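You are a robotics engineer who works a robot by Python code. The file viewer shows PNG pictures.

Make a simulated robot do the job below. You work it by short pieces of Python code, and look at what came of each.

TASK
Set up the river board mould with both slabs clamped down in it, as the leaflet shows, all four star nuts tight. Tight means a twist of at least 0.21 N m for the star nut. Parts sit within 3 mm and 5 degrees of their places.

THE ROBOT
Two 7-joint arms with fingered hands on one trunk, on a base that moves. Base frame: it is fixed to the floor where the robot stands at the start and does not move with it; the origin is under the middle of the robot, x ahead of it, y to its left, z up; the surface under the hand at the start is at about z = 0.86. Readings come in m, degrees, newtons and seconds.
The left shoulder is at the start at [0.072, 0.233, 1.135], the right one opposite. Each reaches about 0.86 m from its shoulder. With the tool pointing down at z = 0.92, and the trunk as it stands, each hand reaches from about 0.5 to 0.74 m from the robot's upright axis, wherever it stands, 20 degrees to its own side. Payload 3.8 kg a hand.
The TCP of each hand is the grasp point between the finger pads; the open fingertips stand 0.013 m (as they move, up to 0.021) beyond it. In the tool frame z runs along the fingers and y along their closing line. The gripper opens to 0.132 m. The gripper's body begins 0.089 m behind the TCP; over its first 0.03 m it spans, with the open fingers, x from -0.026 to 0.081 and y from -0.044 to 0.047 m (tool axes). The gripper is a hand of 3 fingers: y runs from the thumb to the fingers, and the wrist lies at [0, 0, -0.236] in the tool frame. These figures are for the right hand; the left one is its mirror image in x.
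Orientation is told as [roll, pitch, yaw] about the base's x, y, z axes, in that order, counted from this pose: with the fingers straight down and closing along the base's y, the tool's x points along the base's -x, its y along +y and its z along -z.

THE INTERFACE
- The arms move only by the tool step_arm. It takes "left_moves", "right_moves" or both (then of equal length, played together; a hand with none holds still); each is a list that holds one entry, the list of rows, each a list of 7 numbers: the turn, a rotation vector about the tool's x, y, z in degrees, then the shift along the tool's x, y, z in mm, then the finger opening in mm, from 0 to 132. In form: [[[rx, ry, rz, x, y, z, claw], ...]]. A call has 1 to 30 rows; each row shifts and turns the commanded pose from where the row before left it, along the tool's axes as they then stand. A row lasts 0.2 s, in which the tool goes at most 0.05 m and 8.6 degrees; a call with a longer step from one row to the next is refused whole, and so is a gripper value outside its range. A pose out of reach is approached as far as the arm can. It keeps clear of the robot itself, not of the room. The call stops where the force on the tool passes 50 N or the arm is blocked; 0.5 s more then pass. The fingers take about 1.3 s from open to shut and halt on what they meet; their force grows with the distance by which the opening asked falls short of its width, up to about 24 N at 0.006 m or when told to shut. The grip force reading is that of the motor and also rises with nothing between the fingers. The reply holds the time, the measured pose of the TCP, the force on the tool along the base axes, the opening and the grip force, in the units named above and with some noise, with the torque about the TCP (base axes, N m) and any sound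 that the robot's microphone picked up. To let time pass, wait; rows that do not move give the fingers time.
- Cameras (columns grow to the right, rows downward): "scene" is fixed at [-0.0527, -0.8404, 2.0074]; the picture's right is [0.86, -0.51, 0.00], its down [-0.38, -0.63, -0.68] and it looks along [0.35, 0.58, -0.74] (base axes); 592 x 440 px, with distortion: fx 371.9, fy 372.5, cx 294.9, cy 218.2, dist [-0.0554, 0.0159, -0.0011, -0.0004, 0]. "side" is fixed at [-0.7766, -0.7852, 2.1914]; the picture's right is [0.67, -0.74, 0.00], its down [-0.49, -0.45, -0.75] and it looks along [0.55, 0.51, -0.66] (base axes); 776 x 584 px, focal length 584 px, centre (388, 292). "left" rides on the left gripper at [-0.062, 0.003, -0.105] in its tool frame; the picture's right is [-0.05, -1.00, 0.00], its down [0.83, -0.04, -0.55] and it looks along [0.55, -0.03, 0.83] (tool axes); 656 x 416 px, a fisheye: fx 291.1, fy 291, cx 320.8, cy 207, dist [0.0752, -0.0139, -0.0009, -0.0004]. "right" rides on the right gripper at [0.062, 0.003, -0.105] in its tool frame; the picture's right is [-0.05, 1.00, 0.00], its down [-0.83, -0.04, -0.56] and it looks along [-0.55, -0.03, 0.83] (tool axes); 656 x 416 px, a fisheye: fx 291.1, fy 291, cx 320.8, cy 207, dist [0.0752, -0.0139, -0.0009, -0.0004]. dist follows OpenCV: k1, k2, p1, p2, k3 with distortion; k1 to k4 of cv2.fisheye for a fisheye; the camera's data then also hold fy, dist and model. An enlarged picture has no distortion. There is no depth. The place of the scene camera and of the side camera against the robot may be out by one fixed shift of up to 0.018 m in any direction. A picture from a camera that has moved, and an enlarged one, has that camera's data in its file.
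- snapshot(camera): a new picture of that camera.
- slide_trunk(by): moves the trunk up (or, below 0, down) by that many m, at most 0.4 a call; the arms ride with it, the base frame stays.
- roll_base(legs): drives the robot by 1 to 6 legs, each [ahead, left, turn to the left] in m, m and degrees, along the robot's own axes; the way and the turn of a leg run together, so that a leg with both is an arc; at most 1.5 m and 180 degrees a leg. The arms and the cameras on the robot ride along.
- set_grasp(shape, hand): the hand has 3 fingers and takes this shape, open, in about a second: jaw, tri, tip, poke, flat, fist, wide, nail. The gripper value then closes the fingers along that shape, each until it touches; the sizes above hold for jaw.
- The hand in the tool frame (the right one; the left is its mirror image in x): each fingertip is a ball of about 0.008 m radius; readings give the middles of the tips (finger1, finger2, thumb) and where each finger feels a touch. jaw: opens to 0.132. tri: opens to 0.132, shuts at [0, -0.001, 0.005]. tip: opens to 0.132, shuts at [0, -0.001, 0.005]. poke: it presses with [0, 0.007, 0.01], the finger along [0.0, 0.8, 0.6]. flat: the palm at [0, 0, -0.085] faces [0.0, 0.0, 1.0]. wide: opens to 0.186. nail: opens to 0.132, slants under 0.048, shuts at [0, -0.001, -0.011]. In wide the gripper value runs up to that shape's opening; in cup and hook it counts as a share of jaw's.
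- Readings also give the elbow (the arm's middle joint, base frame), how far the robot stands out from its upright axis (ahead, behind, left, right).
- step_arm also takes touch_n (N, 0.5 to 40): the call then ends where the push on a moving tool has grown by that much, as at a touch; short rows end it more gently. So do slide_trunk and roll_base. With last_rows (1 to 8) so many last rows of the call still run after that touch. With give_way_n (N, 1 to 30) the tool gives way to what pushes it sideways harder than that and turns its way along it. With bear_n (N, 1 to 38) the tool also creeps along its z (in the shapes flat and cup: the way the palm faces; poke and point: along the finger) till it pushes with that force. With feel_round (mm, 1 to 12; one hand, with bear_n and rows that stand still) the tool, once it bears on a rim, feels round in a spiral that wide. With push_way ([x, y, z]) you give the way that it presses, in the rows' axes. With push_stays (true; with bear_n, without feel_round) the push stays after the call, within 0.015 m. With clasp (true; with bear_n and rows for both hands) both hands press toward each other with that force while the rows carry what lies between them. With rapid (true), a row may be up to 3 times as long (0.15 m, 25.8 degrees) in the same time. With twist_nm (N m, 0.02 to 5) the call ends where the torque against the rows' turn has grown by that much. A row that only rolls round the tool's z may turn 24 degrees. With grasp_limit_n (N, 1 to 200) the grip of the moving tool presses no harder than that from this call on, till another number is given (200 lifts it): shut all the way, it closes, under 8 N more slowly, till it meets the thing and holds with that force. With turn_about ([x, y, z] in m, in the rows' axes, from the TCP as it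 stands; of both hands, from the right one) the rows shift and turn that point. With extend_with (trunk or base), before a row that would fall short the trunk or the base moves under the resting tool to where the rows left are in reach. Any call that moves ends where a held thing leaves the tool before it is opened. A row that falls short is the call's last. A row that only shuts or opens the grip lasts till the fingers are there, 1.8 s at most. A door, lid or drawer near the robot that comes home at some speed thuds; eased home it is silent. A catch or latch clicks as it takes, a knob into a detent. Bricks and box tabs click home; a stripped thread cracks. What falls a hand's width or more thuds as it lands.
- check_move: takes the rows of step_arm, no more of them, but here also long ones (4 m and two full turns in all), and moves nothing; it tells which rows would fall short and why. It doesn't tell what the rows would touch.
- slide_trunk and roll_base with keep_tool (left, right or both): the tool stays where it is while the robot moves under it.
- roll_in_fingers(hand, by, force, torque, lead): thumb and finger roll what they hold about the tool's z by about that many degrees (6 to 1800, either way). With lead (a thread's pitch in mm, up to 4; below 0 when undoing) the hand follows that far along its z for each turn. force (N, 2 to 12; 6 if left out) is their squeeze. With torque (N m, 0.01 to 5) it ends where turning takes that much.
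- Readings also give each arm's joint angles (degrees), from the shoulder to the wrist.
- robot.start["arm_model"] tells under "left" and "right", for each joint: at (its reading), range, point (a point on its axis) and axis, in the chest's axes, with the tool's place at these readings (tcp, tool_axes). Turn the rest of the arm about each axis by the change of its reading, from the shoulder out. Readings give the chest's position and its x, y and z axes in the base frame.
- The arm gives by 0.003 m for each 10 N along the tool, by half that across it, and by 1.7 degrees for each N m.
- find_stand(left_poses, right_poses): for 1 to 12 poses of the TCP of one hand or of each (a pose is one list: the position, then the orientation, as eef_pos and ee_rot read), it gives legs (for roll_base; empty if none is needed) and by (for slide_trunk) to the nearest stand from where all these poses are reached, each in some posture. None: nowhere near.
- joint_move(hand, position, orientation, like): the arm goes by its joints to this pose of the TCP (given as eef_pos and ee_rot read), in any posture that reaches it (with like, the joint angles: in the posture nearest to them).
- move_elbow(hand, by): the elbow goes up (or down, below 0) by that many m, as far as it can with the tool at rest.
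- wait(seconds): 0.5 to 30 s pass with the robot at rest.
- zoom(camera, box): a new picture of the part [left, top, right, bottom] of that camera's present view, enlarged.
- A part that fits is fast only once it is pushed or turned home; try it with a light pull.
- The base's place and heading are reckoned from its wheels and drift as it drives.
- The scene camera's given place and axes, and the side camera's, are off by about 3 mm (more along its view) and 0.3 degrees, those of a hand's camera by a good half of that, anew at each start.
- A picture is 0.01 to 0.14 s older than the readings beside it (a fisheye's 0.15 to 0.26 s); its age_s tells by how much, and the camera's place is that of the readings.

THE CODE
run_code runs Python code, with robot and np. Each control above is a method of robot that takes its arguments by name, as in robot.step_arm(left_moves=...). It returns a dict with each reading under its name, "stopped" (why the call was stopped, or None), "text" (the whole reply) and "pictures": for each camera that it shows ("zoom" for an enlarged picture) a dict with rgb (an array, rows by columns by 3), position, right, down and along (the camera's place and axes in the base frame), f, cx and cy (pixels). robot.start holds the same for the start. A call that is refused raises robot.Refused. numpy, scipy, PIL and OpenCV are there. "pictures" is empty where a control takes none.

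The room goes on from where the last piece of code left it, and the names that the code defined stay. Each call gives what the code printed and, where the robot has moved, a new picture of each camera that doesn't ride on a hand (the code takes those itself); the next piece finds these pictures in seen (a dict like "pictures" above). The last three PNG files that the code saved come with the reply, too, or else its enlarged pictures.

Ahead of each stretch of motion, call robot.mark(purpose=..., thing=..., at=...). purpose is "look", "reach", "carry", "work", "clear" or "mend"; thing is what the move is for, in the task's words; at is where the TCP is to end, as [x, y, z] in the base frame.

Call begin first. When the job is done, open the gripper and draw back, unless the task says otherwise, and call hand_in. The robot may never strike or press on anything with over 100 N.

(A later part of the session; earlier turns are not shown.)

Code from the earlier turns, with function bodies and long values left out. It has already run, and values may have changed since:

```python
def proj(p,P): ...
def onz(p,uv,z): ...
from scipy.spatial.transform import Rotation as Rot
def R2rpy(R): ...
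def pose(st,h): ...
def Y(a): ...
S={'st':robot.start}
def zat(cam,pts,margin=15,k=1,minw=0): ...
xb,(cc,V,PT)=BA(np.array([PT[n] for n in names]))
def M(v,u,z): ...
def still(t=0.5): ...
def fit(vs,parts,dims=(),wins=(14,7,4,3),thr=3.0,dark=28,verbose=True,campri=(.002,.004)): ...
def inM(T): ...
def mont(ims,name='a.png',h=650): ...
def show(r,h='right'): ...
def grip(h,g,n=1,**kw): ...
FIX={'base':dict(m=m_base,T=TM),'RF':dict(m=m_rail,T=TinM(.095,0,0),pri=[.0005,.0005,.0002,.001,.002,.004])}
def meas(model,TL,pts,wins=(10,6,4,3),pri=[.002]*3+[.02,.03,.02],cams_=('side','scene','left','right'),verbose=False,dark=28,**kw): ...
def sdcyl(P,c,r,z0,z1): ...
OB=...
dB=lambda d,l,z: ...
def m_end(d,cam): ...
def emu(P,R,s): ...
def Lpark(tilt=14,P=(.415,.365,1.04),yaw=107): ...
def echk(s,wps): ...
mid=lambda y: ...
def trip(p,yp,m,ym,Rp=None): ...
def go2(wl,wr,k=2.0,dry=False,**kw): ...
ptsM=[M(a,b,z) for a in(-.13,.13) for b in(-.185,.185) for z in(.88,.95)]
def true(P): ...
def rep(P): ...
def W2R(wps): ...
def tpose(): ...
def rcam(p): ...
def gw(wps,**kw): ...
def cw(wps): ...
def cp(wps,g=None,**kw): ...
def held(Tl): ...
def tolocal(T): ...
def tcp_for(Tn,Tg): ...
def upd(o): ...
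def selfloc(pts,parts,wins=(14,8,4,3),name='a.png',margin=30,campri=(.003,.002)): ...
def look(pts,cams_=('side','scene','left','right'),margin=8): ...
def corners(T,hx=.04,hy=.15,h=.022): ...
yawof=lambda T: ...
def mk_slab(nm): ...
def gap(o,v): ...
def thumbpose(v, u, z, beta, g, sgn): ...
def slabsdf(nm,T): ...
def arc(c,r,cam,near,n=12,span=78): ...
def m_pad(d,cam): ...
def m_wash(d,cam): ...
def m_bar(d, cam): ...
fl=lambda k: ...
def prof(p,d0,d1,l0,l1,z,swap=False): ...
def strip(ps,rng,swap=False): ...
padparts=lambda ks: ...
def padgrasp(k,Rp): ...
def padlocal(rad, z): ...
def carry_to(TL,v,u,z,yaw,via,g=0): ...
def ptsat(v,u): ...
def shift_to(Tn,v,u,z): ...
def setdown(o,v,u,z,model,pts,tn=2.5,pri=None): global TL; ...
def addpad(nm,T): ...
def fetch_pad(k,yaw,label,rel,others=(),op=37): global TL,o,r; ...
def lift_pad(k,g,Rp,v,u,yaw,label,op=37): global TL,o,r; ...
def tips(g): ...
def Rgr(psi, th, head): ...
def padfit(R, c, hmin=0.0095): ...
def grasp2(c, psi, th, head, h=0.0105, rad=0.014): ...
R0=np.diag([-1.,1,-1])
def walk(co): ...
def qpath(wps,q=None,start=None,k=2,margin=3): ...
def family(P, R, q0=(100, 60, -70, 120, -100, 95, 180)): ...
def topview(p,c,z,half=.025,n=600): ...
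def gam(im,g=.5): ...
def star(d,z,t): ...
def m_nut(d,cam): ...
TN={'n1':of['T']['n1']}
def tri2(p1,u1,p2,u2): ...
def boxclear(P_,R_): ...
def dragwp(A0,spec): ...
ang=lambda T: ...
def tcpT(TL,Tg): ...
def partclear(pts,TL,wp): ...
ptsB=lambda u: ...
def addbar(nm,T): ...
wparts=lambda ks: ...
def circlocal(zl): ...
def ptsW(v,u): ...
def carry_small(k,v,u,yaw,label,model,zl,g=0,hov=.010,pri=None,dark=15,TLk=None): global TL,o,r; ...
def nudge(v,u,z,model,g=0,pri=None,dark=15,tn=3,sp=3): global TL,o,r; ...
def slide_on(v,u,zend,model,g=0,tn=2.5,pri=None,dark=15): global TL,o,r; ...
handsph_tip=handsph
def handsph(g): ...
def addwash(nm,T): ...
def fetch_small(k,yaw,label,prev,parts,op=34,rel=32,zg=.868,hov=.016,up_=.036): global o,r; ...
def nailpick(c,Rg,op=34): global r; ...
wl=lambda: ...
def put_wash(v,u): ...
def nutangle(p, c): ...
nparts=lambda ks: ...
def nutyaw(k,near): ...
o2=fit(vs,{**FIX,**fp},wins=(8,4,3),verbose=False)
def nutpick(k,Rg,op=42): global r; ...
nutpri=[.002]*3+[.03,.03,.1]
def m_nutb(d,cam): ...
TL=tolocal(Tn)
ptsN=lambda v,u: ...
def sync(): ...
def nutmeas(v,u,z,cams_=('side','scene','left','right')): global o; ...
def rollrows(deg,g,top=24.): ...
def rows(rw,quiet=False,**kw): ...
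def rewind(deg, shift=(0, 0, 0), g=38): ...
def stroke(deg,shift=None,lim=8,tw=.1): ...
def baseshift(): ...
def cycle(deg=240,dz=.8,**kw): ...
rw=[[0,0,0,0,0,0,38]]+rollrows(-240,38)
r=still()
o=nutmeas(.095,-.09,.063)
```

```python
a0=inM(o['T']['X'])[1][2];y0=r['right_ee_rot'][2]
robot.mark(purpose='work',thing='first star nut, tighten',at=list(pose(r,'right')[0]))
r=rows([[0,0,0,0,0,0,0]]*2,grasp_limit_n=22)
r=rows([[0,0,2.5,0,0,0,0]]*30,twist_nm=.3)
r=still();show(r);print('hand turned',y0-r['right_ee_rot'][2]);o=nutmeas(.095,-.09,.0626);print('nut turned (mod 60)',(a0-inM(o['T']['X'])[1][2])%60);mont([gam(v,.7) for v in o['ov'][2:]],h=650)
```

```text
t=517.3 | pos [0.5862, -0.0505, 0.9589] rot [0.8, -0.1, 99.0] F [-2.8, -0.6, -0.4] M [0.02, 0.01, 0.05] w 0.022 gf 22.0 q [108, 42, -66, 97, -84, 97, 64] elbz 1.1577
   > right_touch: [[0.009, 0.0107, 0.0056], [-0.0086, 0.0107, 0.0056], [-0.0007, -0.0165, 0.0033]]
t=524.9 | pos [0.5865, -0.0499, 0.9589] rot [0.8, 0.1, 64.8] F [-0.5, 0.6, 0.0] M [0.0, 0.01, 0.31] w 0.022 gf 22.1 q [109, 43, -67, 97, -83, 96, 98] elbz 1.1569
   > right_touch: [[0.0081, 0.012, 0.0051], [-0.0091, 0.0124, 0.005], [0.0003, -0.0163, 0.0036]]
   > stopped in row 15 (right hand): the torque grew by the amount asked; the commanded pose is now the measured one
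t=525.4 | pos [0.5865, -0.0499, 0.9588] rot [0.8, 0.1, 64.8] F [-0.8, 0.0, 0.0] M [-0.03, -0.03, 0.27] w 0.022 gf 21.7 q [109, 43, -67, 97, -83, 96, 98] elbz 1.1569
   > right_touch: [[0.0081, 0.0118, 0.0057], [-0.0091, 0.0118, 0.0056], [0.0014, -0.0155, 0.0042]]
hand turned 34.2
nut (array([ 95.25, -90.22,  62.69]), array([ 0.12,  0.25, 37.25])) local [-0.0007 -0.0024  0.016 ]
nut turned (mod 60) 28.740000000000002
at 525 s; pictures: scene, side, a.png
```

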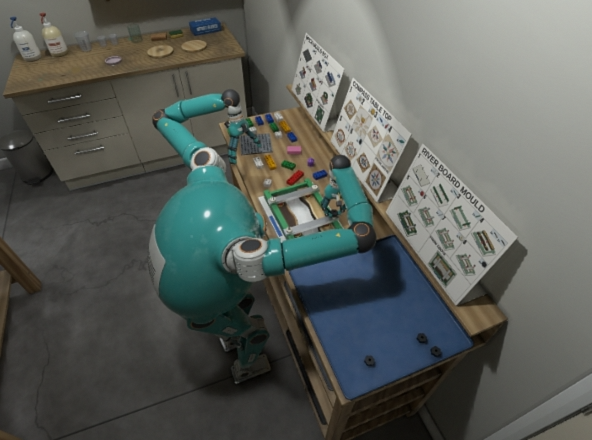

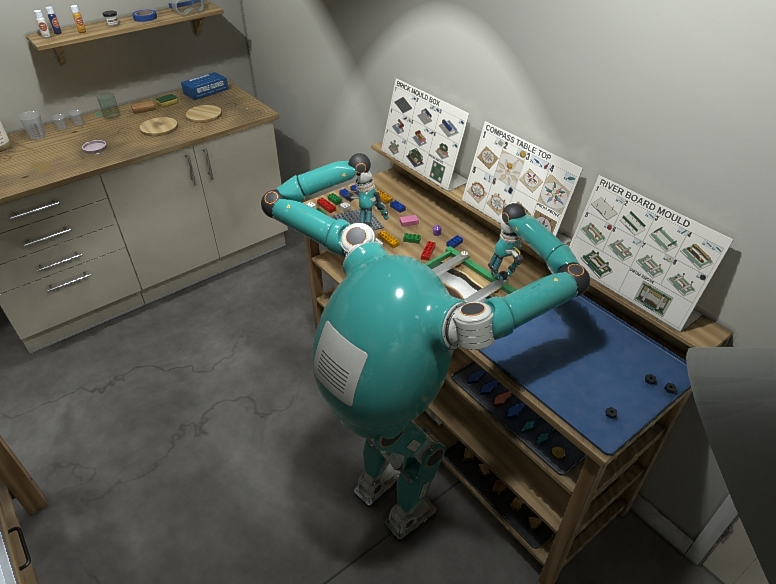

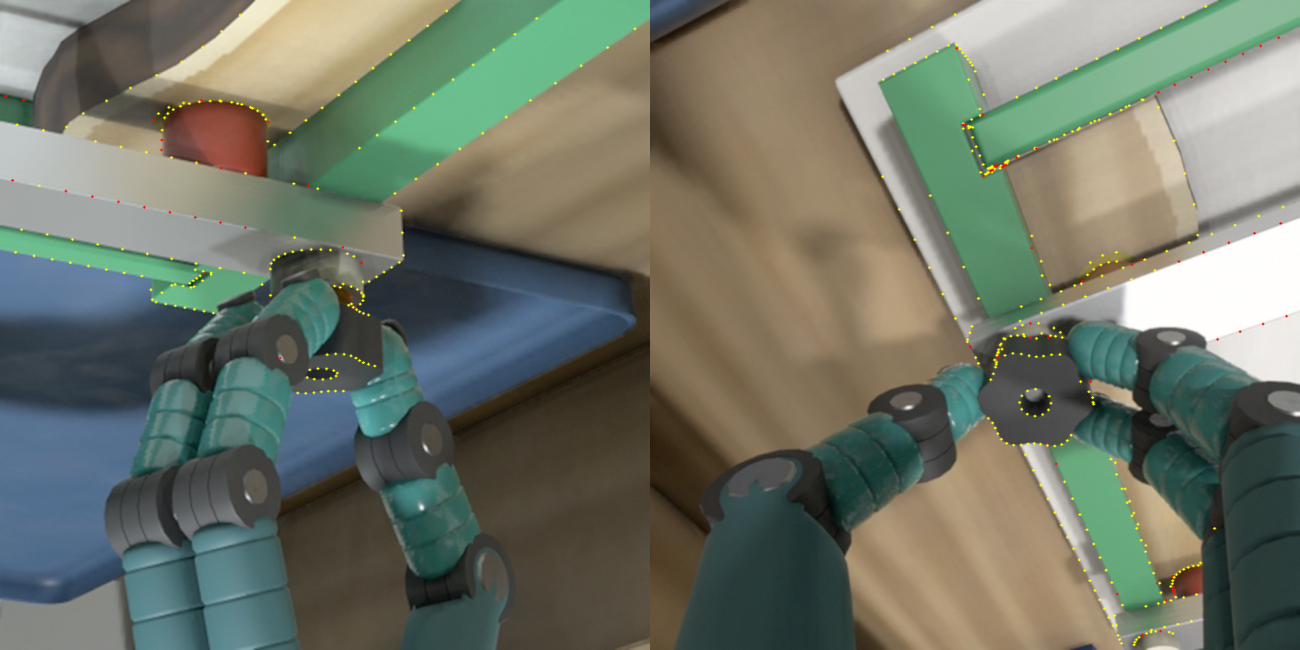

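```python
def addnut(nm,T):
    FIX[nm]=dict(m=m_nutb,T=T,pri=[.0005,.0005,.0003,.001,.001,.01],dark=1);OB[nm]=lambda P,c=T[1]:sdcyl(P,c,.016,.95,.962)
def fetch_nut(k,yaw,label,prev,op=42,back=.04,others=()):
    global r,o
    P,R=tpose();Rg=Y(yaw);Pg=np.r_[TN[k][1][:2],.8825];y0=R2rpy(R)[2]%360;bk=dB(-back,0,0)
    dv=(Pg+bk-P)*[1,1,0];L=np.linalg.norm(dv);dv/=L
    a=P+dv*.05;a[2]=P[2]+.042;b=P+dv*L*.55;b[2]=a[2]-.005
    wp=[(P+[0,0,.028],R,38,16),(a,Y(y0+(yaw-y0)*.1),op,34),(b,Y(y0+(yaw-y0)*.6),op,42),(Pg+bk-dv*.04+[0,0,.065],Rg,op,42),(Pg+bk*.3+[0,0,.036],Rg,op,22),(Pg+[0,0,.024],Rg,op,10)]
    c=cw(wp+[(Pg,Rg,op)]);cl=cp(wp+[(Pg,Rg,op)],38);print(c,cl)
    assert 'every' in c[1] and all(x[0]>3 for kk,x in cl.items() if kk in('shelf','leaflet') or (kk in PT and kk!=k))
    robot.mark(purpose='clear',thing=prev,at=list(rep(wp[0][0])))
    r=grip('right',38)
    robot.mark(purpose='reach',thing=label,at=list(rep(Pg)))
    r=gw(wp);r=still()
    o=selfloc([PT[k]+[a_,b_,0] for a_ in(-.045,.045) for b_ in(-.05,.05)],nparts((k,)+others),wins=(30,14,8,4),margin=20,campri=(.003,.001))
    print(tpose()[0]-Pg);return Rg
addnut('nFR',o['T']['X']);TQ={'FR':.31}
Rg=fetch_nut('n2',nutyaw('n2',85),'second star nut','first star nut',others=('n4',))
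```

```text
(22, 'every row is in reach') {'wFR': (10.3, 0), 'nFR': (1.3, 0), 'n2': (4.0, 20), 'floor': (3.5, 21)}
t=526.6 | pos [0.5867, -0.05, 0.9588] rot [0.8, 0.1, 64.2] F [-0.3, 0.9, -0.2] M [-0.03, 0.0, 0.03] w 0.037 gf 0.1 q [109, 43, -67, 97, -83, 96, 99] elbz 1.1588
t=531.1 | pos [0.5696, -0.5968, 0.9066] rot [0.2, -0.1, 87.6] F [-0.3, -0.5, 0.3] M [0.04, 0.0, 0.0] w 0.0397 gf 0.0 q [81, 91, -63, 66, -80, 86, -6] elbz 1.1575
   err mm [ 3.6 -0.8  0. ] deg [0.11 0.2  0.  ]
 v0 n2 n=71 in=70 med=0.28; v0 n4 n=64 in=56 med=0.33;
 cam right [-0.6 -0.5 -0.6] [ 0.03 -0.01  0.02]
off [-2.3 -4.7 -0.7]
[ 0.0029 -0.0012  0.0237]
at 532 s; pictures: scene, side, a.png
```

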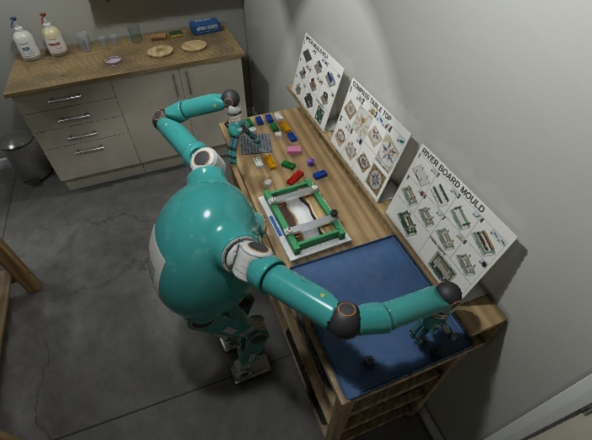

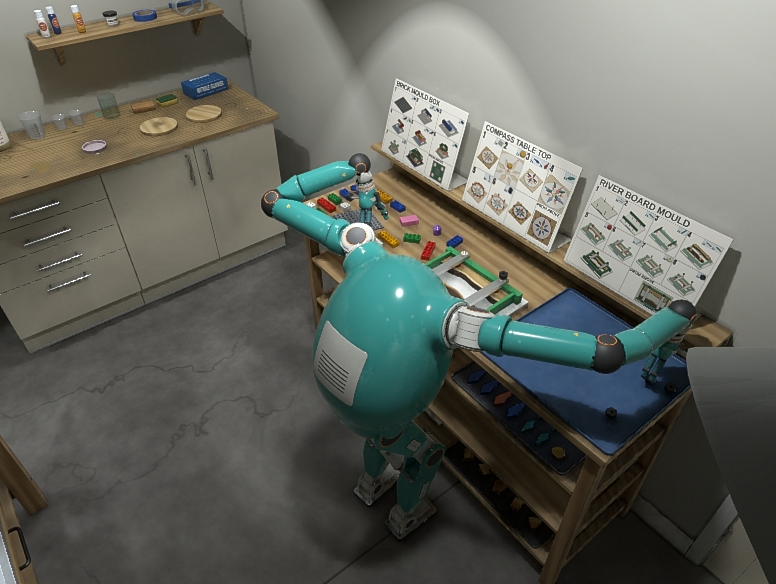

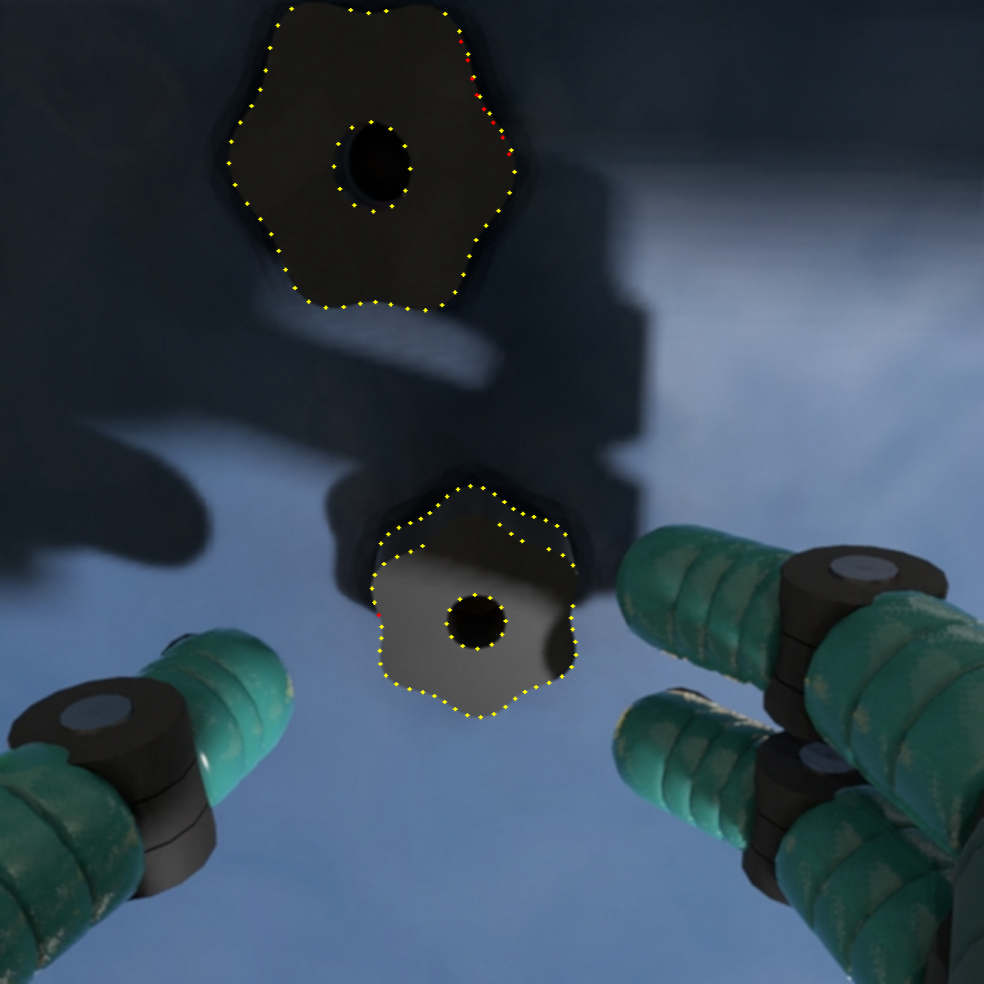

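```python
Pl,Rl=pose(S['st'],'left');sl_=handsph_tip(S['st']['left_grip_width']*1000).copy();sl_[:,0]*=-1;Wl=sl_[:,:3]@Rl.T+true(Pl);print(Pl,S['st']['left_ee_rot'],S['st']['left_grip_width'])
OB['left']=lambda P:(np.linalg.norm(P[:,None]-Wl[None],axis=2)-sl_[:,3]).min(1)
def nutcarry(P,R,TL,v,u,yaw,back=.04,hov=.010):
    Rh=Y(yaw);Ph=M(v,u,.955+hov)-Rh@TL[1];y0=R2rpy(R)[2]%360;bk=dB(-back,0,0)
    dv=(Ph-P-bk)*[1,1,0];L=np.linalg.norm(dv);dv/=L
    a=P+bk+dv*.06;a[2]=P[2]+.07;b=P+bk+dv*L*.5;b[2]=Ph[2]+.016
    f=lambda t:Y(y0+(yaw-y0)*t)
    return [(P+bk*.15+[0,0,.026],R,0,12),(a,f(.10),0,30,8.3),(b,f(.52),0,40,8.3),(Ph-dv*.035+[0,0,.014],f(.96),0,40,8.3),(Ph,Rh,0,14,5)],Ph
Pg=np.r_[TN['n2'][1][:2],.8825];TLx=(R0,np.array([0,0,.0185]))
for nm,(v,u),yaw in[('NL',(-.095,.09),330),('FL',(.095,.09),300),('NR',(-.095,-.09),330)]:
    wp,Ph=nutcarry(Pg,Rg,TLx,v,u,yaw);wp=[(Pg,Rg,0)]+wp;Pd=Ph-[0,0,.02]
    w2_=wp+[(Pd,Y(yaw),0)];w3_=w2_+[(Pd,Y(yaw-a),0) for a in(90,180,270,300)]
    print(nm,cw(w2_),qpath(w2_)[-1][0].round(),qpath(w3_)[-1][0].round());print('   ',cw(w3_),cp([(w[0],w[1],38)+w[3:] for w in w3_],38,lim=.03))
```

```text
[0.4143 0.3672 1.04  ] [-0.2, 14.0, 106.7] 0.1316
NL (37, 'every row is in reach') [ 116.    9.  -63.   98.  -87.  100. -132.] [123.  13. -71.  98. -80.  91. 167.]
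    (77, 'every row is in reach') {'shelf': (23.9, 0), 'floor': (13.3, 1), 'n2': (1.8, 2), 'studs': (15.7, 45), 'wNL': (14.1, 68), 'BL': (15.1, 41), 'pNL': (29.5, 37)}
FL (33, 'every row is in reach') [ 117.   10.  -65.   62.  -91.   99. -140.] [115.   9. -61.  61. -95. 101. 160.]
    (73, 'every row is in reach') {'shelf': (23.9, 0), 'floor': (13.3, 1), 'n2': (1.8, 2), 'nFR': (25.2, 23), 'studs': (15.7, 32), 'wFL': (14.3, 60), 'BL': (15.1, 53), 'pFL': (29.5, 53)}
NR (37, 'every row is in reach') [ 105.   38.  -57.  132.  -80.  102. -128.] [126.  46. -79. 133. -73.  79. 167.]
    (77, 'every row is in reach') {'shelf': (23.9, 0), 'floor': (13.3, 1), 'n2': (1.8, 2), 'studs': (15.7, 44), 'wNR': (14.0, 52), 'BR': (15.4, 37), 'pNR': (29.5, 36)}
at 532 s; pictures: scene, side
```

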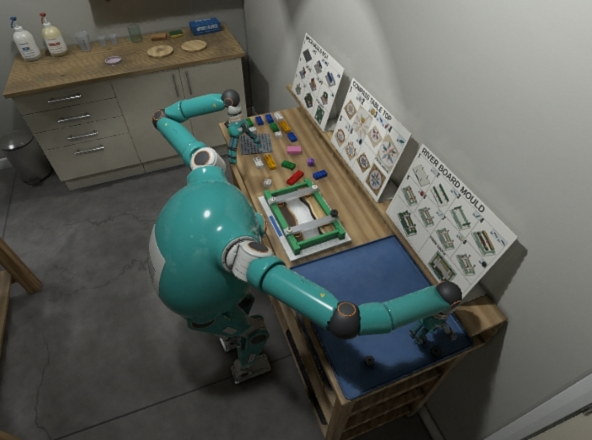

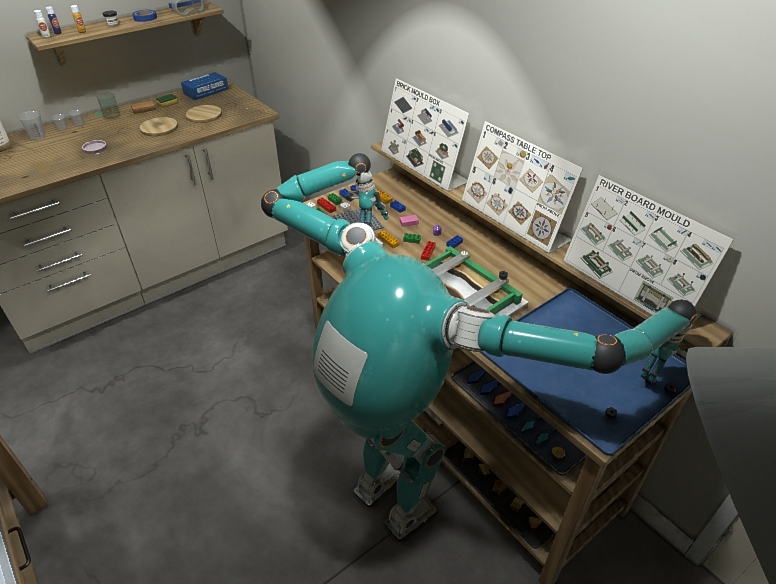

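```python
def nutpick(k,Rg,op=42):
    global r
    Pg=np.r_[TN[k][1][:2],.864+.0135+.005]-Rg@[0,-.0005,0]
    r=gw([(Pg+[0,0,.01],Rg,op,5),(Pg,Rg,op,4)],k=1,touch_n=3);assert not r['stopped']
    r=rows([[0,0,0,0,0,0,0]]*2,grasp_limit_n=8);P,R=tpose();print(P-Pg,r['right_fingertips'])
    assert .019<r['right_grip_width']<.030
    L=R.T@(TN[k][1]-P);return (R.T@TN[k][0],np.r_[L[0]*.7,circlocal(0)[1][1]*.5+L[1]*.5,L[2]])
def carry_nut(k,v,u,yaw,label,back=.04):
    global r,o
    OB.pop(k,None);P,R=tpose();wp,Ph=nutcarry(P,R,TL,v,u,yaw,back)
    cl=cp([(w[0],w[1],25)+w[3:] for w in wp],25);pc=partclear(np.array([[0,0,0.]]),TL,wp);print(cl,pc)
    assert all(x[0]>4 for kk,x in cl.items() if kk not in('floor','rim')) and all(x[0]>6 for kk,x in pc.items() if kk!='floor')
    robot.mark(purpose='carry',thing=label,at=list(rep(Ph-[0,0,.017])))
    r=gw(wp);r=still()
    o=meas(m_nutb,TL,ptsW(v,u),wins=(30,16,8,4,3),pri=nutpri,dark=1);print(tolocal(o['T']['X'])[1]);mont([gam(x,.7) for x in o['ov']],h=500)
TL=nutpick('n2',Rg);print(TL[1])
carry_nut('n2',-.095,.09,330,'second star nut')
```

```text
t=533.4 | pos [0.5649, -0.5948, 0.882] rot [0.1, -0.1, 87.6] F [-0.1, -1.3, 0.1] M [0.01, -0.01, 0.03] w 0.0397 gf 0.0 q [78, 91, -64, 68, -79, 82, -5] elbz 1.1517
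   err mm [-1.1  0.8 -1.2] deg [0.1 0.1 0. ]
t=534.8 | pos [0.5648, -0.595, 0.8821] rot [0.1, -0.1, 87.6] F [0.1, 0.4, -0.2] M [0.02, -0.02, 0.0] w 0.0241 gf 8.3 q [77, 91, -64, 68, -79, 82, -5] elbz 1.1521
   > right_touch: [[0.0087, 0.0155, 0.0049], [-0.0062, 0.0141, 0.0048], [0.0014, -0.014, 0.004]]
[-0.0012  0.0006 -0.0011] [[0.0119, 0.0201, 0.0049], [-0.0125, 0.0184, 0.0056], [0.0001, -0.0212, 0.0037]]
[ 0.0004 -0.0004  0.0174]
{'floor': (3.3, 0)} {'floor': (0.9, 0), 'studs': (9.0, 35)}
t=542.9 | pos [0.4216, 0.1518, 0.9809] rot [-0.1, -0.5, -29.5] F [0.3, 0.0, -1.4] M [0.01, -0.02, 0.04] w 0.024 gf 8.6 q [120, 11, -65, 97, -82, 97, -133] elbz 1.1757
   > right_touch: [[0.0085, 0.016, 0.0052], [-0.007, 0.0137, 0.0052], [0.0021, -0.0138, 0.0037]]
   err mm [-2.8 -1.7 -2.2] deg [-0.33 -0.39  0.13]
part in mould (array([-95.57,  92.67,  83.02]), array([ -0.1 ,  -1.07, -83.49]))
[0.0006 0.0031 0.0176]
at 543 s; pictures: scene, side, t.png, a.png
```

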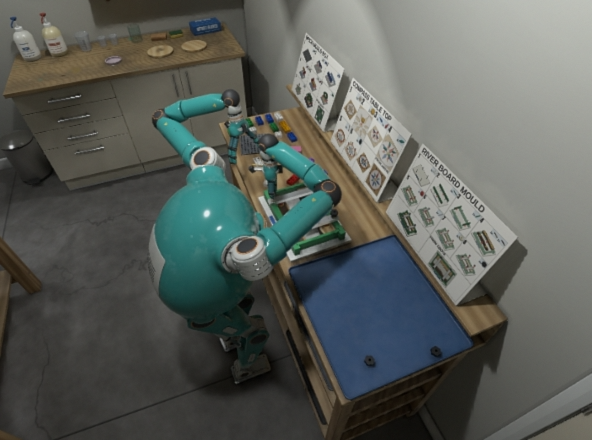

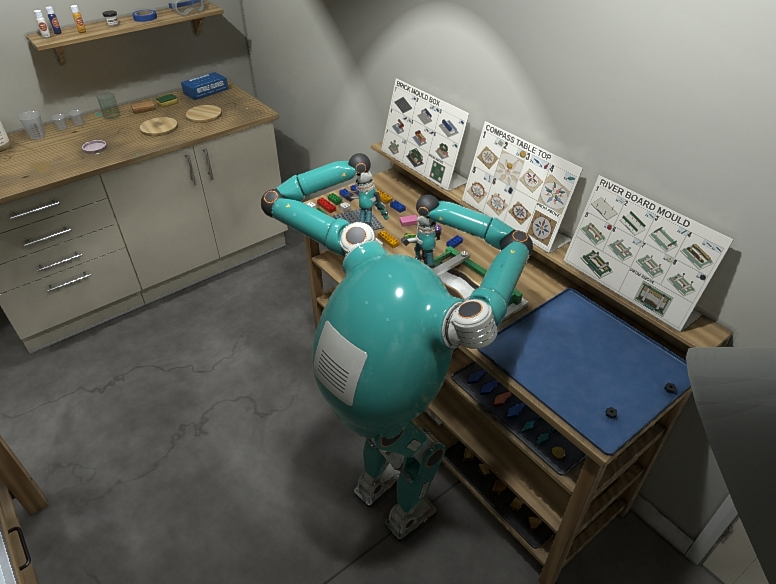

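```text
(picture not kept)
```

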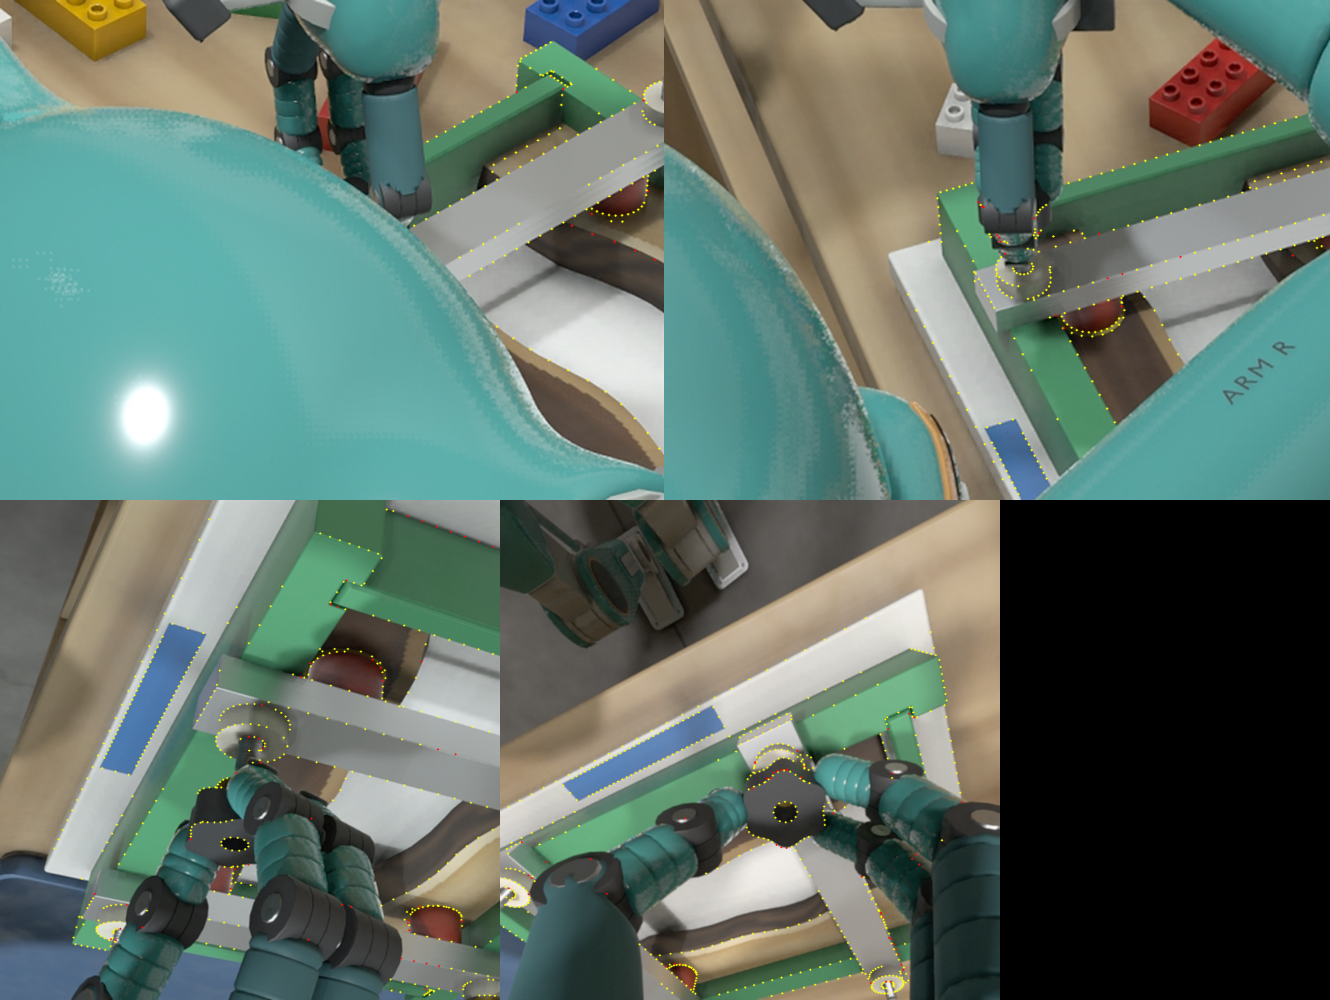

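```python
def camlocal(o):
    # the fitted part's place in the tool frame, by the hand camera alone
    p=rcam(robot.snapshot(camera='right')['pictures']['right']);q=o['ps'][-1];P,R=tpose()
    A=lambda c:np.array([c['right'],c['down'],c['along']]).T
    z_=rcam(zat('right',[P],40));
    pc=R.T@(p['position']-P);Rd=o['Rd'] if 'Rd' in o else Rot.from_rotvec(o['cam']['right'][3:]).as_matrix()
    return pc+R.T@(Rd.T@(o['T']['X'][1]-q['position']))
print(camlocal(o),o['cam']['right'])
def seat_nut(v,u):
    global r,o,TL
    TL=tolocal(o['T']['X']);Pn,Rn=shift_to(o['T']['X'],v,u,.078)
    r=gw([(Pn,Rn,0,3)],k=1,touch_n=3);r=still()
    o=meas(m_nutb,TL,ptsN(v,u),pri=nutpri,dark=1);print(camlocal(o),tolocal(o['T']['X'])[1])
    Tn=o['T']['X'];e=inM(Tn)[0][:2]-[v*1000,u*1000]
    if np.linalg.norm(e)<1.3:
        TL=tolocal(Tn);P1,R1=shift_to(Tn,v,u,.076);P2,_=shift_to(Tn,v,u,.065)
        r=gw([(P1,R1,0,1.5),(P2,R1,0,2.2)],k=1,touch_n=3);r=still()
        o=meas(m_nutb,TL,ptsN(v,u),pri=nutpri,dark=1);print(camlocal(o),tolocal(o['T']['X'])[1])
    mont([gam(x,.7) for x in o['ov'][2:]],h=600)
seat_nut(-.095,.09)
```

```text
[0.0006 0.0031 0.0176] [ 0.0006  0.001   0.0009  0.0022 -0.0017  0.0016]
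t=544.3 | pos [0.4219, 0.1483, 0.9734] rot [-0.1, -0.4, -29.5] F [0.5, -0.8, 0.4] M [0.0, 0.0, -0.01] w 0.0229 gf 8.6 q [119, 11, -65, 98, -83, 97, -132] elbz 1.1743
   > right_touch: [[0.0091, 0.0152, 0.0048], [-0.0077, 0.0137, 0.0053], [0.0015, -0.0133, 0.0034]]
   err mm [ 0.1 -0.8 -2. ] deg [-0. -0.  0.]
part in mould (array([-94.53,  89.12,  76.92]), array([  0.59,  -0.6 , -83.16]))
[0.0002 0.0027 0.0179] [0.0003 0.0027 0.0179]
t=546.8 | pos [0.4235, 0.1491, 0.9648] rot [-0.1, -0.4, -29.5] F [0.4, -0.5, 0.1] M [-0.01, 0.03, 0.02] w 0.0228 gf 8.6 q [118, 11, -66, 98, -84, 96, -132] elbz 1.167
   > right_touch: [[0.0086, 0.0136, 0.0049], [-0.0073, 0.0129, 0.0051], [0.0019, -0.0148, 0.0041]]
   > stopped in row 7 (right hand): the force on the tool changed by as much as was asked; the commanded pose now lies on the row's line, as far along as the tool got
part in mould (array([-94.91,  89.97,  68.14]), array([ -0.06,   0.  , -83.29]))
[0.0029 0.0011 0.0166] [0.0029 0.0012 0.0166]
at 547 s; pictures: scene, side, t.png, a.png
```

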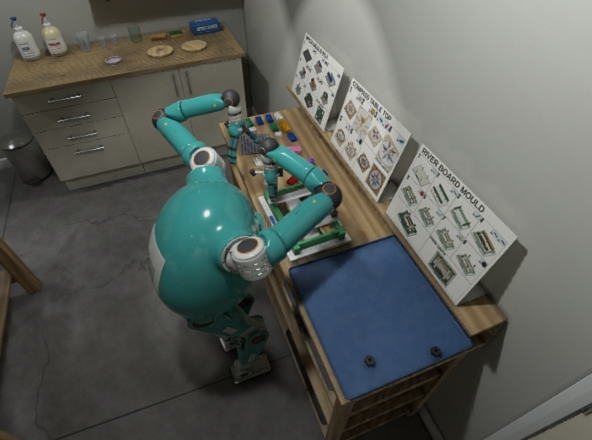

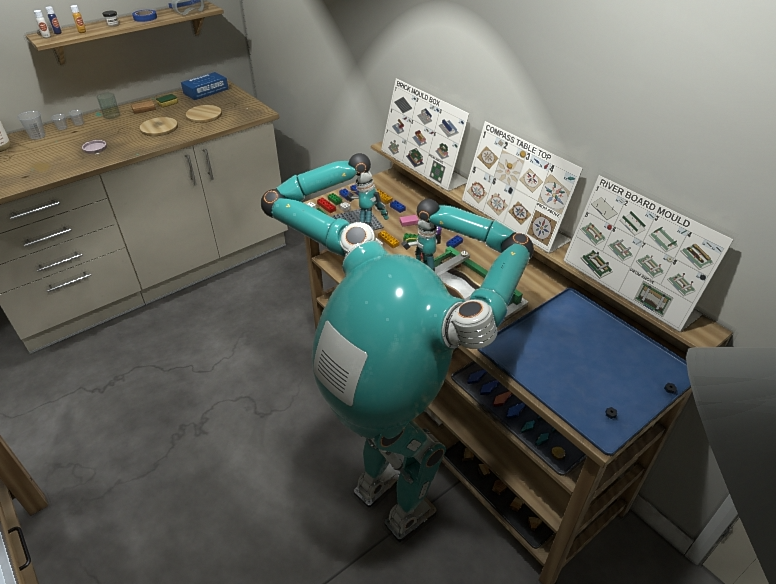

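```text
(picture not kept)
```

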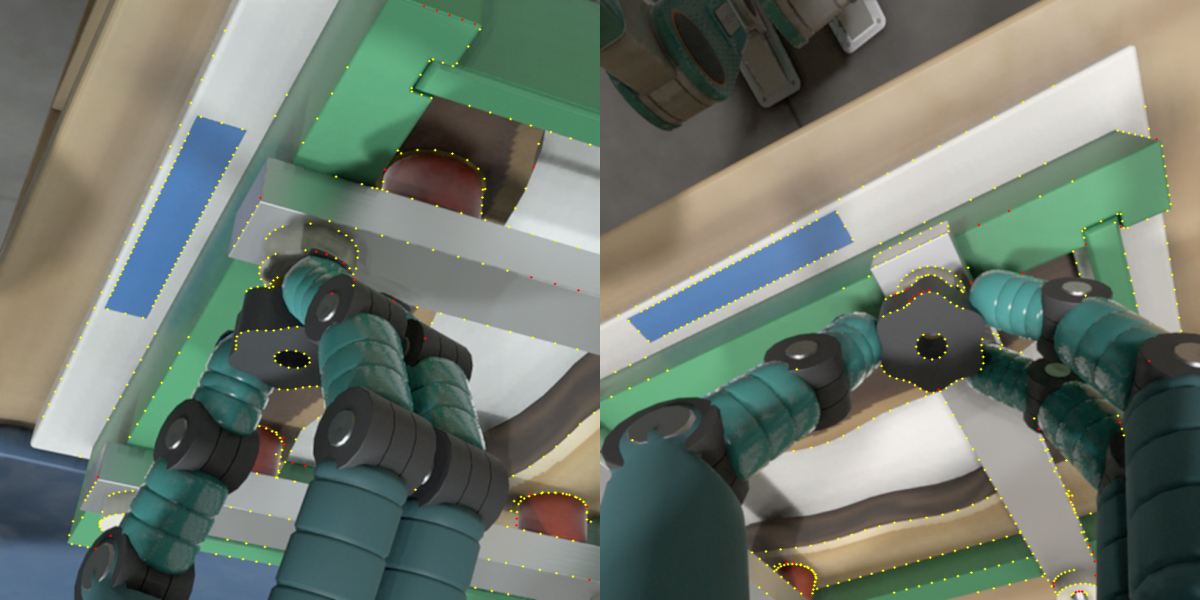

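```python
P,R=tpose()
robot.mark(purpose='work',thing='second star nut, screw down',at=list(rep(P-[0,0,.005])))
r=rows(rollrows(262,0),bear_n=2,twist_nm=.12)
r=still();show(r);o=nutmeas(-.095,.09,.0671);mont([gam(v,.7) for v in o['ov'][2:]],h=500)
```

```text
t=550.6 | pos [0.4231, 0.1526, 0.9632] rot [-0.1, -0.2, 68.2] F [2.4, 3.0, -0.6] M [0.02, 0.06, 0.02] w 0.0243 gf 7.8 q [130, 15, -78, 98, -73, 82, 126] elbz 1.2316
   > right_touch: [[0.0101, 0.0143, 0.0051], [-0.0073, 0.0146, 0.0046], [-0.0001, -0.015, 0.0043]]
t=551.1 | pos [0.4231, 0.1526, 0.9632] rot [-0.1, -0.2, 68.2] F [1.8, 3.0, 0.4] M [0.0, 0.04, 0.0] w 0.0243 gf 8.1 q [130, 15, -78, 98, -73, 82, 126] elbz 1.2316
   > right_touch: [[0.0097, 0.0135, 0.0052], [-0.0064, 0.0147, 0.0052], [0.0, -0.0141, 0.0038]]
nut (array([-94.87,  90.13,  67.14]), array([ 0.1 , -0.24, 17.41])) local [ 0.0008 -0.0011  0.0146]
at 551 s; pictures: scene, side, a.png
```

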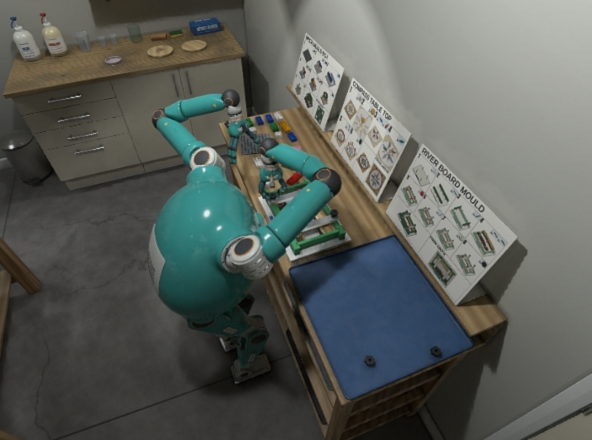

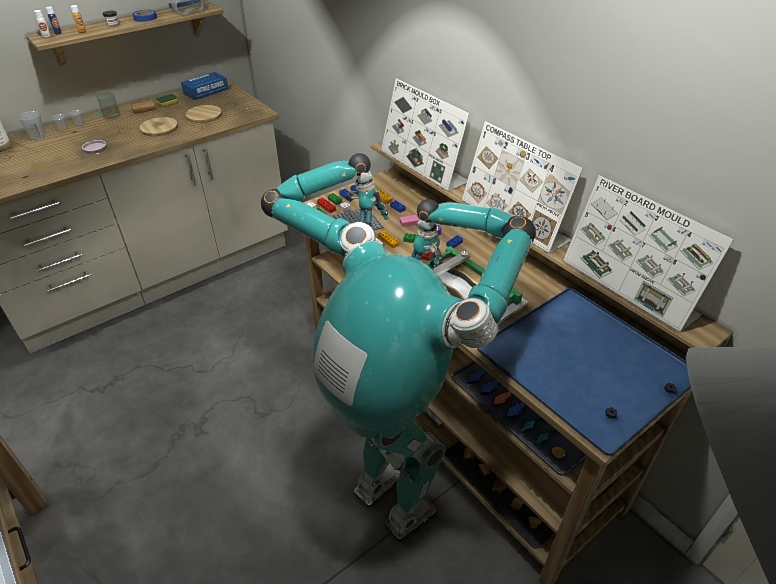

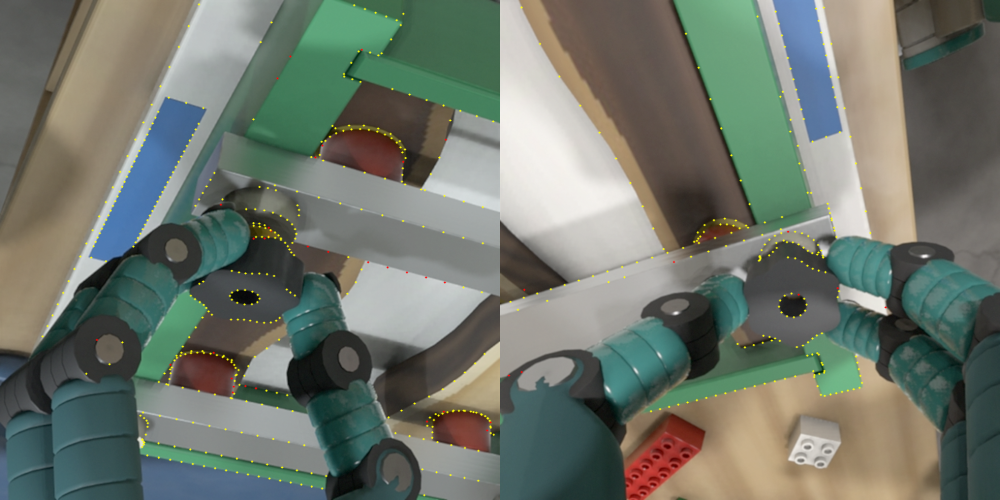

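```python
def regrip(deg,zn):
    rw=[[0,0,0,0,0,0,38]]+rollrows(-deg,38)
    t=robot.check_move(right_moves=[rw])['text'].split('\n')[0];assert 'every row' in t,t
    r=rows(rw,quiet=True);assert not r['stopped']
    dz=float(np.clip((tpose()[0][2]-.88-zn-.017)*1000,-2,3))
    r=rows([[0,0,0,0,0,dz,32],[0,0,0,0,0,0,0]],grasp_limit_n=8,quiet=True);assert not r['stopped']
    assert .018<r['right_grip_width']<.031
def rundown(v,u,n,deg=262):
    global r,o
    zn=inM(o['T']['X'])[0][2]/1000
    for i in range(n):
        regrip(deg,zn);r=rows(rollrows(deg,0),twist_nm=.1);zn-=.00125*deg/365
        if r['stopped']: break
    r=still();o=nutmeas(v,u,zn);mont([gam(x,.7) for x in o['ov'][2:]],h=500)
rundown(-.095,.09,4)
```

```text
t=559.1 | pos [0.4221, 0.1515, 0.9641] rot [-0.1, 0.0, 68.4] F [-0.5, 2.2, 0.6] M [0.0, 0.0, 0.06] w 0.0228 gf 8.5 q [131, 15, -77, 98, -73, 82, 126] elbz 1.2343
   > right_touch: [[0.0097, 0.013, 0.005], [-0.0081, 0.0122, 0.0043], [-0.0001, -0.0147, 0.0038]]
t=567.3 | pos [0.4221, 0.1522, 0.9634] rot [-0.3, 0.0, 68.5] F [0.5, 4.7, 0.4] M [0.04, 0.01, 0.0] w 0.0225 gf 8.1 q [130, 14, -77, 98, -74, 83, 127] elbz 1.2264
   > right_touch: [[0.0077, 0.0134, 0.0049], [-0.0082, 0.0124, 0.0056], [0.0011, -0.0137, 0.0042]]
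t=576.0 | pos [0.4238, 0.1523, 0.9629] rot [0.0, 0.1, 68.3] F [-0.6, 1.9, -0.7] M [0.05, 0.02, 0.0] w 0.0246 gf 8.1 q [128, 14, -76, 98, -75, 84, 126] elbz 1.2235
   > right_touch: [[0.009, 0.0138, 0.005], [-0.0074, 0.0137, 0.0047], [0.0005, -0.0143, 0.0043]]
t=584.2 | pos [0.422, 0.1517, 0.9627] rot [0.0, 0.1, 68.4] F [-1.8, 3.8, 0.0] M [0.0, -0.03, 0.02] w 0.0239 gf 7.8 q [128, 14, -76, 98, -75, 84, 127] elbz 1.2231
   > right_touch: [[0.0094, 0.0128, 0.0046], [-0.0076, 0.0122, 0.0048], [-0.0003, -0.0151, 0.0045]]
nut (array([-94.87,  90.1 ,  63.56]), array([ 0.  , -0.18, 58.95])) local [ 0.0005 -0.0016  0.0192]
at 585 s; pictures: scene, side, a.png
```

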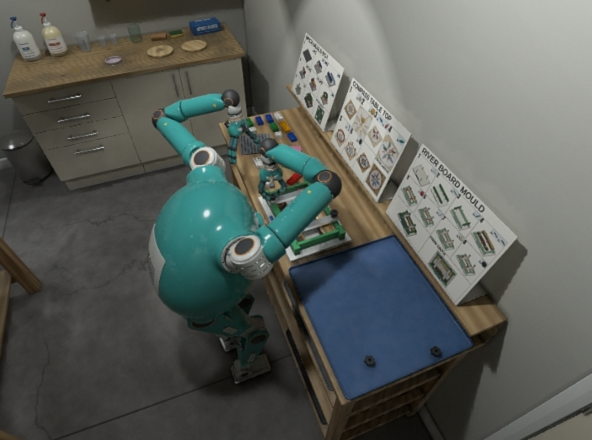

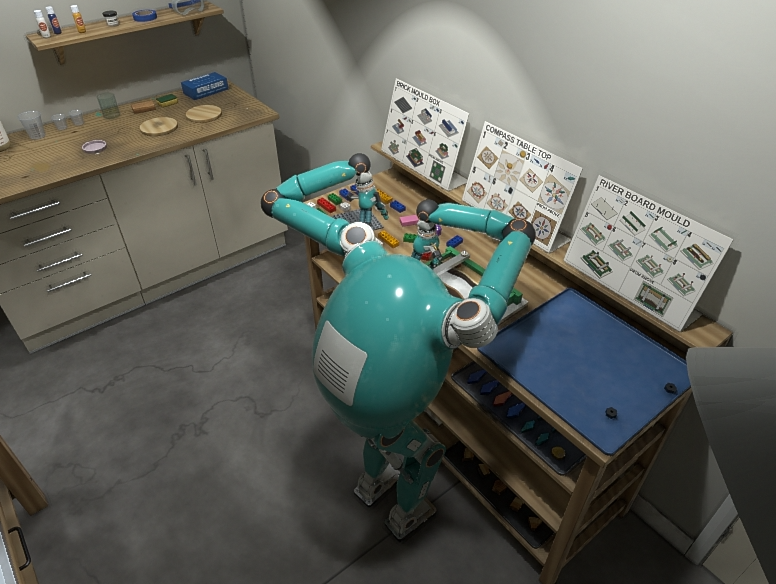

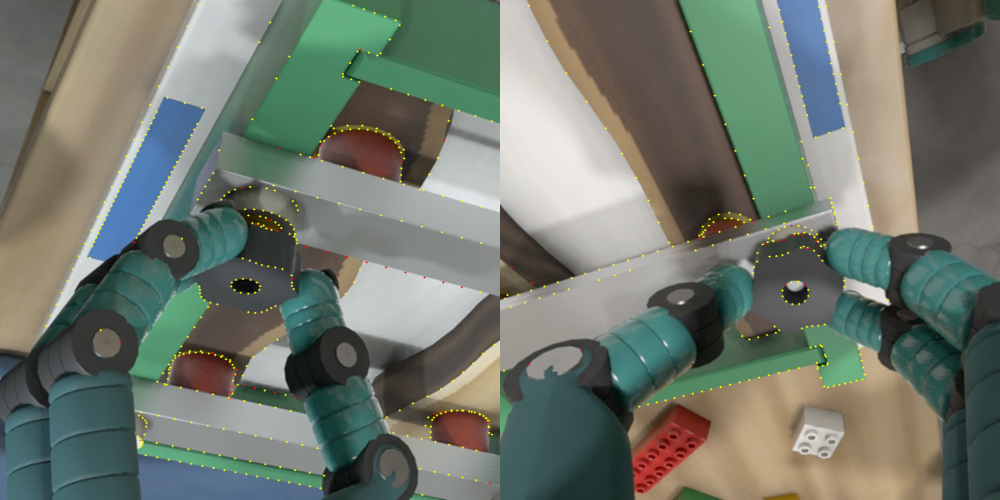

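```python
def finish(v,u,label,ytop):
    global r,o
    zn=inM(o['T']['X'])[0][2]/1000;y0=R2rpy(tpose()[1])[2]%360;y1=ang(o['T']['X'])+90;y1+=60*np.floor((ytop+12-y1)/60)
    regrip(y1-y0,zn);q7=S['st']['right_joint angles'][6];n=int((125-q7-6)//11)
    r=rows([[0,0,6,0,0,0,0]]+[[0,0,11,0,0,0,0]]*n,twist_nm=.1)
    r=still();o=nutmeas(v,u,.063)
    if r['right_joint angles'][6]<122: tighten(v,u,label)
def tighten(v,u,label,tw=.3):
    global r,o
    a0=inM(o['T']['X'])[1][2];y0=r['right_ee_rot'][2]
    robot.mark(purpose='work',thing=label+', tighten',at=list(pose(r,'right')[0]))
    r=rows([[0,0,0,0,0,0,0]]*2,grasp_limit_n=22);n=min(30,int((166-r['right_joint angles'][6])/2.5))
    r=rows([[0,0,2.5,0,0,0,0]]*n,twist_nm=tw)
    r=still();show(r);print('hand turned',(y0-r['right_ee_rot'][2])%360);o=nutmeas(v,u,.0628);print('nut turned (mod 60)',(a0-inM(o['T']['X'])[1][2])%60);mont([gam(x,.7) for x in o['ov'][2:]],h=550)
finish(-.095,.09,'second star nut',330)
```

```text
t=594.9 | pos [0.4234, 0.1519, 0.9597] rot [-0.1, 0.1, 115.0] F [1.1, 1.0, 0.2] M [0.03, -0.02, 0.01] w 0.0239 gf 7.9 q [124, 13, -72, 98, -79, 88, 81] elbz 1.1983
   > right_touch: [[0.0081, 0.0125, 0.0037], [-0.0095, 0.014, 0.0048], [-0.0013, -0.014, 0.0038]]
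   > stopped in row 20 (right hand): the torque grew by the amount asked; the commanded pose is now the measured one
nut (array([-94.97,  90.07,  63.05]), array([ 0.05, -0.02, 49.93])) local [ 0.0009 -0.0006  0.0176]
t=596.1 | pos [0.4236, 0.152, 0.9594] rot [-0.1, 0.1, 115.1] F [1.7, 1.3, -0.1] M [-0.03, 0.07, 0.11] w 0.0237 gf 22.4 q [124, 13, -72, 98, -79, 88, 81] elbz 1.1983
   > right_touch: [[0.0094, 0.0129, 0.0029], [-0.0088, 0.014, 0.0057], [-0.0003, -0.0137, 0.0029]]
t=608.3 | pos [0.4229, 0.1504, 0.9593] rot [-0.2, 0.0, 47.0] F [0.3, -1.2, -0.4] M [0.01, 0.0, 0.27] w 0.023 gf 21.7 q [128, 14, -76, 98, -75, 83, 148] elbz 1.2221
   > right_touch: [[0.0078, 0.0141, 0.0048], [-0.0089, 0.0148, 0.0058], [0.0007, -0.0143, 0.0031]]
   > stopped in row 29 (right hand): the torque grew by the amount asked; the commanded pose is now the measured one
t=608.8 | pos [0.4229, 0.1504, 0.9593] rot [-0.2, -0.2, 46.8] F [0.1, -0.8, -0.3] M [0.01, 0.03, 0.27] w 0.023 gf 22.0 q [128, 14, -76, 98, -75, 83, 148] elbz 1.2221
   > right_touch: [[0.0082, 0.0143, 0.0054], [-0.0091, 0.0137, 0.0051], [0.0011, -0.0143, 0.0032]]
hand turned 68.2
nut (array([-94.89,  90.21,  62.94]), array([-0.02, -0.16, 47.18])) local [-0.0018  0.0007  0.017 ]
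nut turned (mod 60) 2.75
at 609 s; pictures: scene, side, a.png
```

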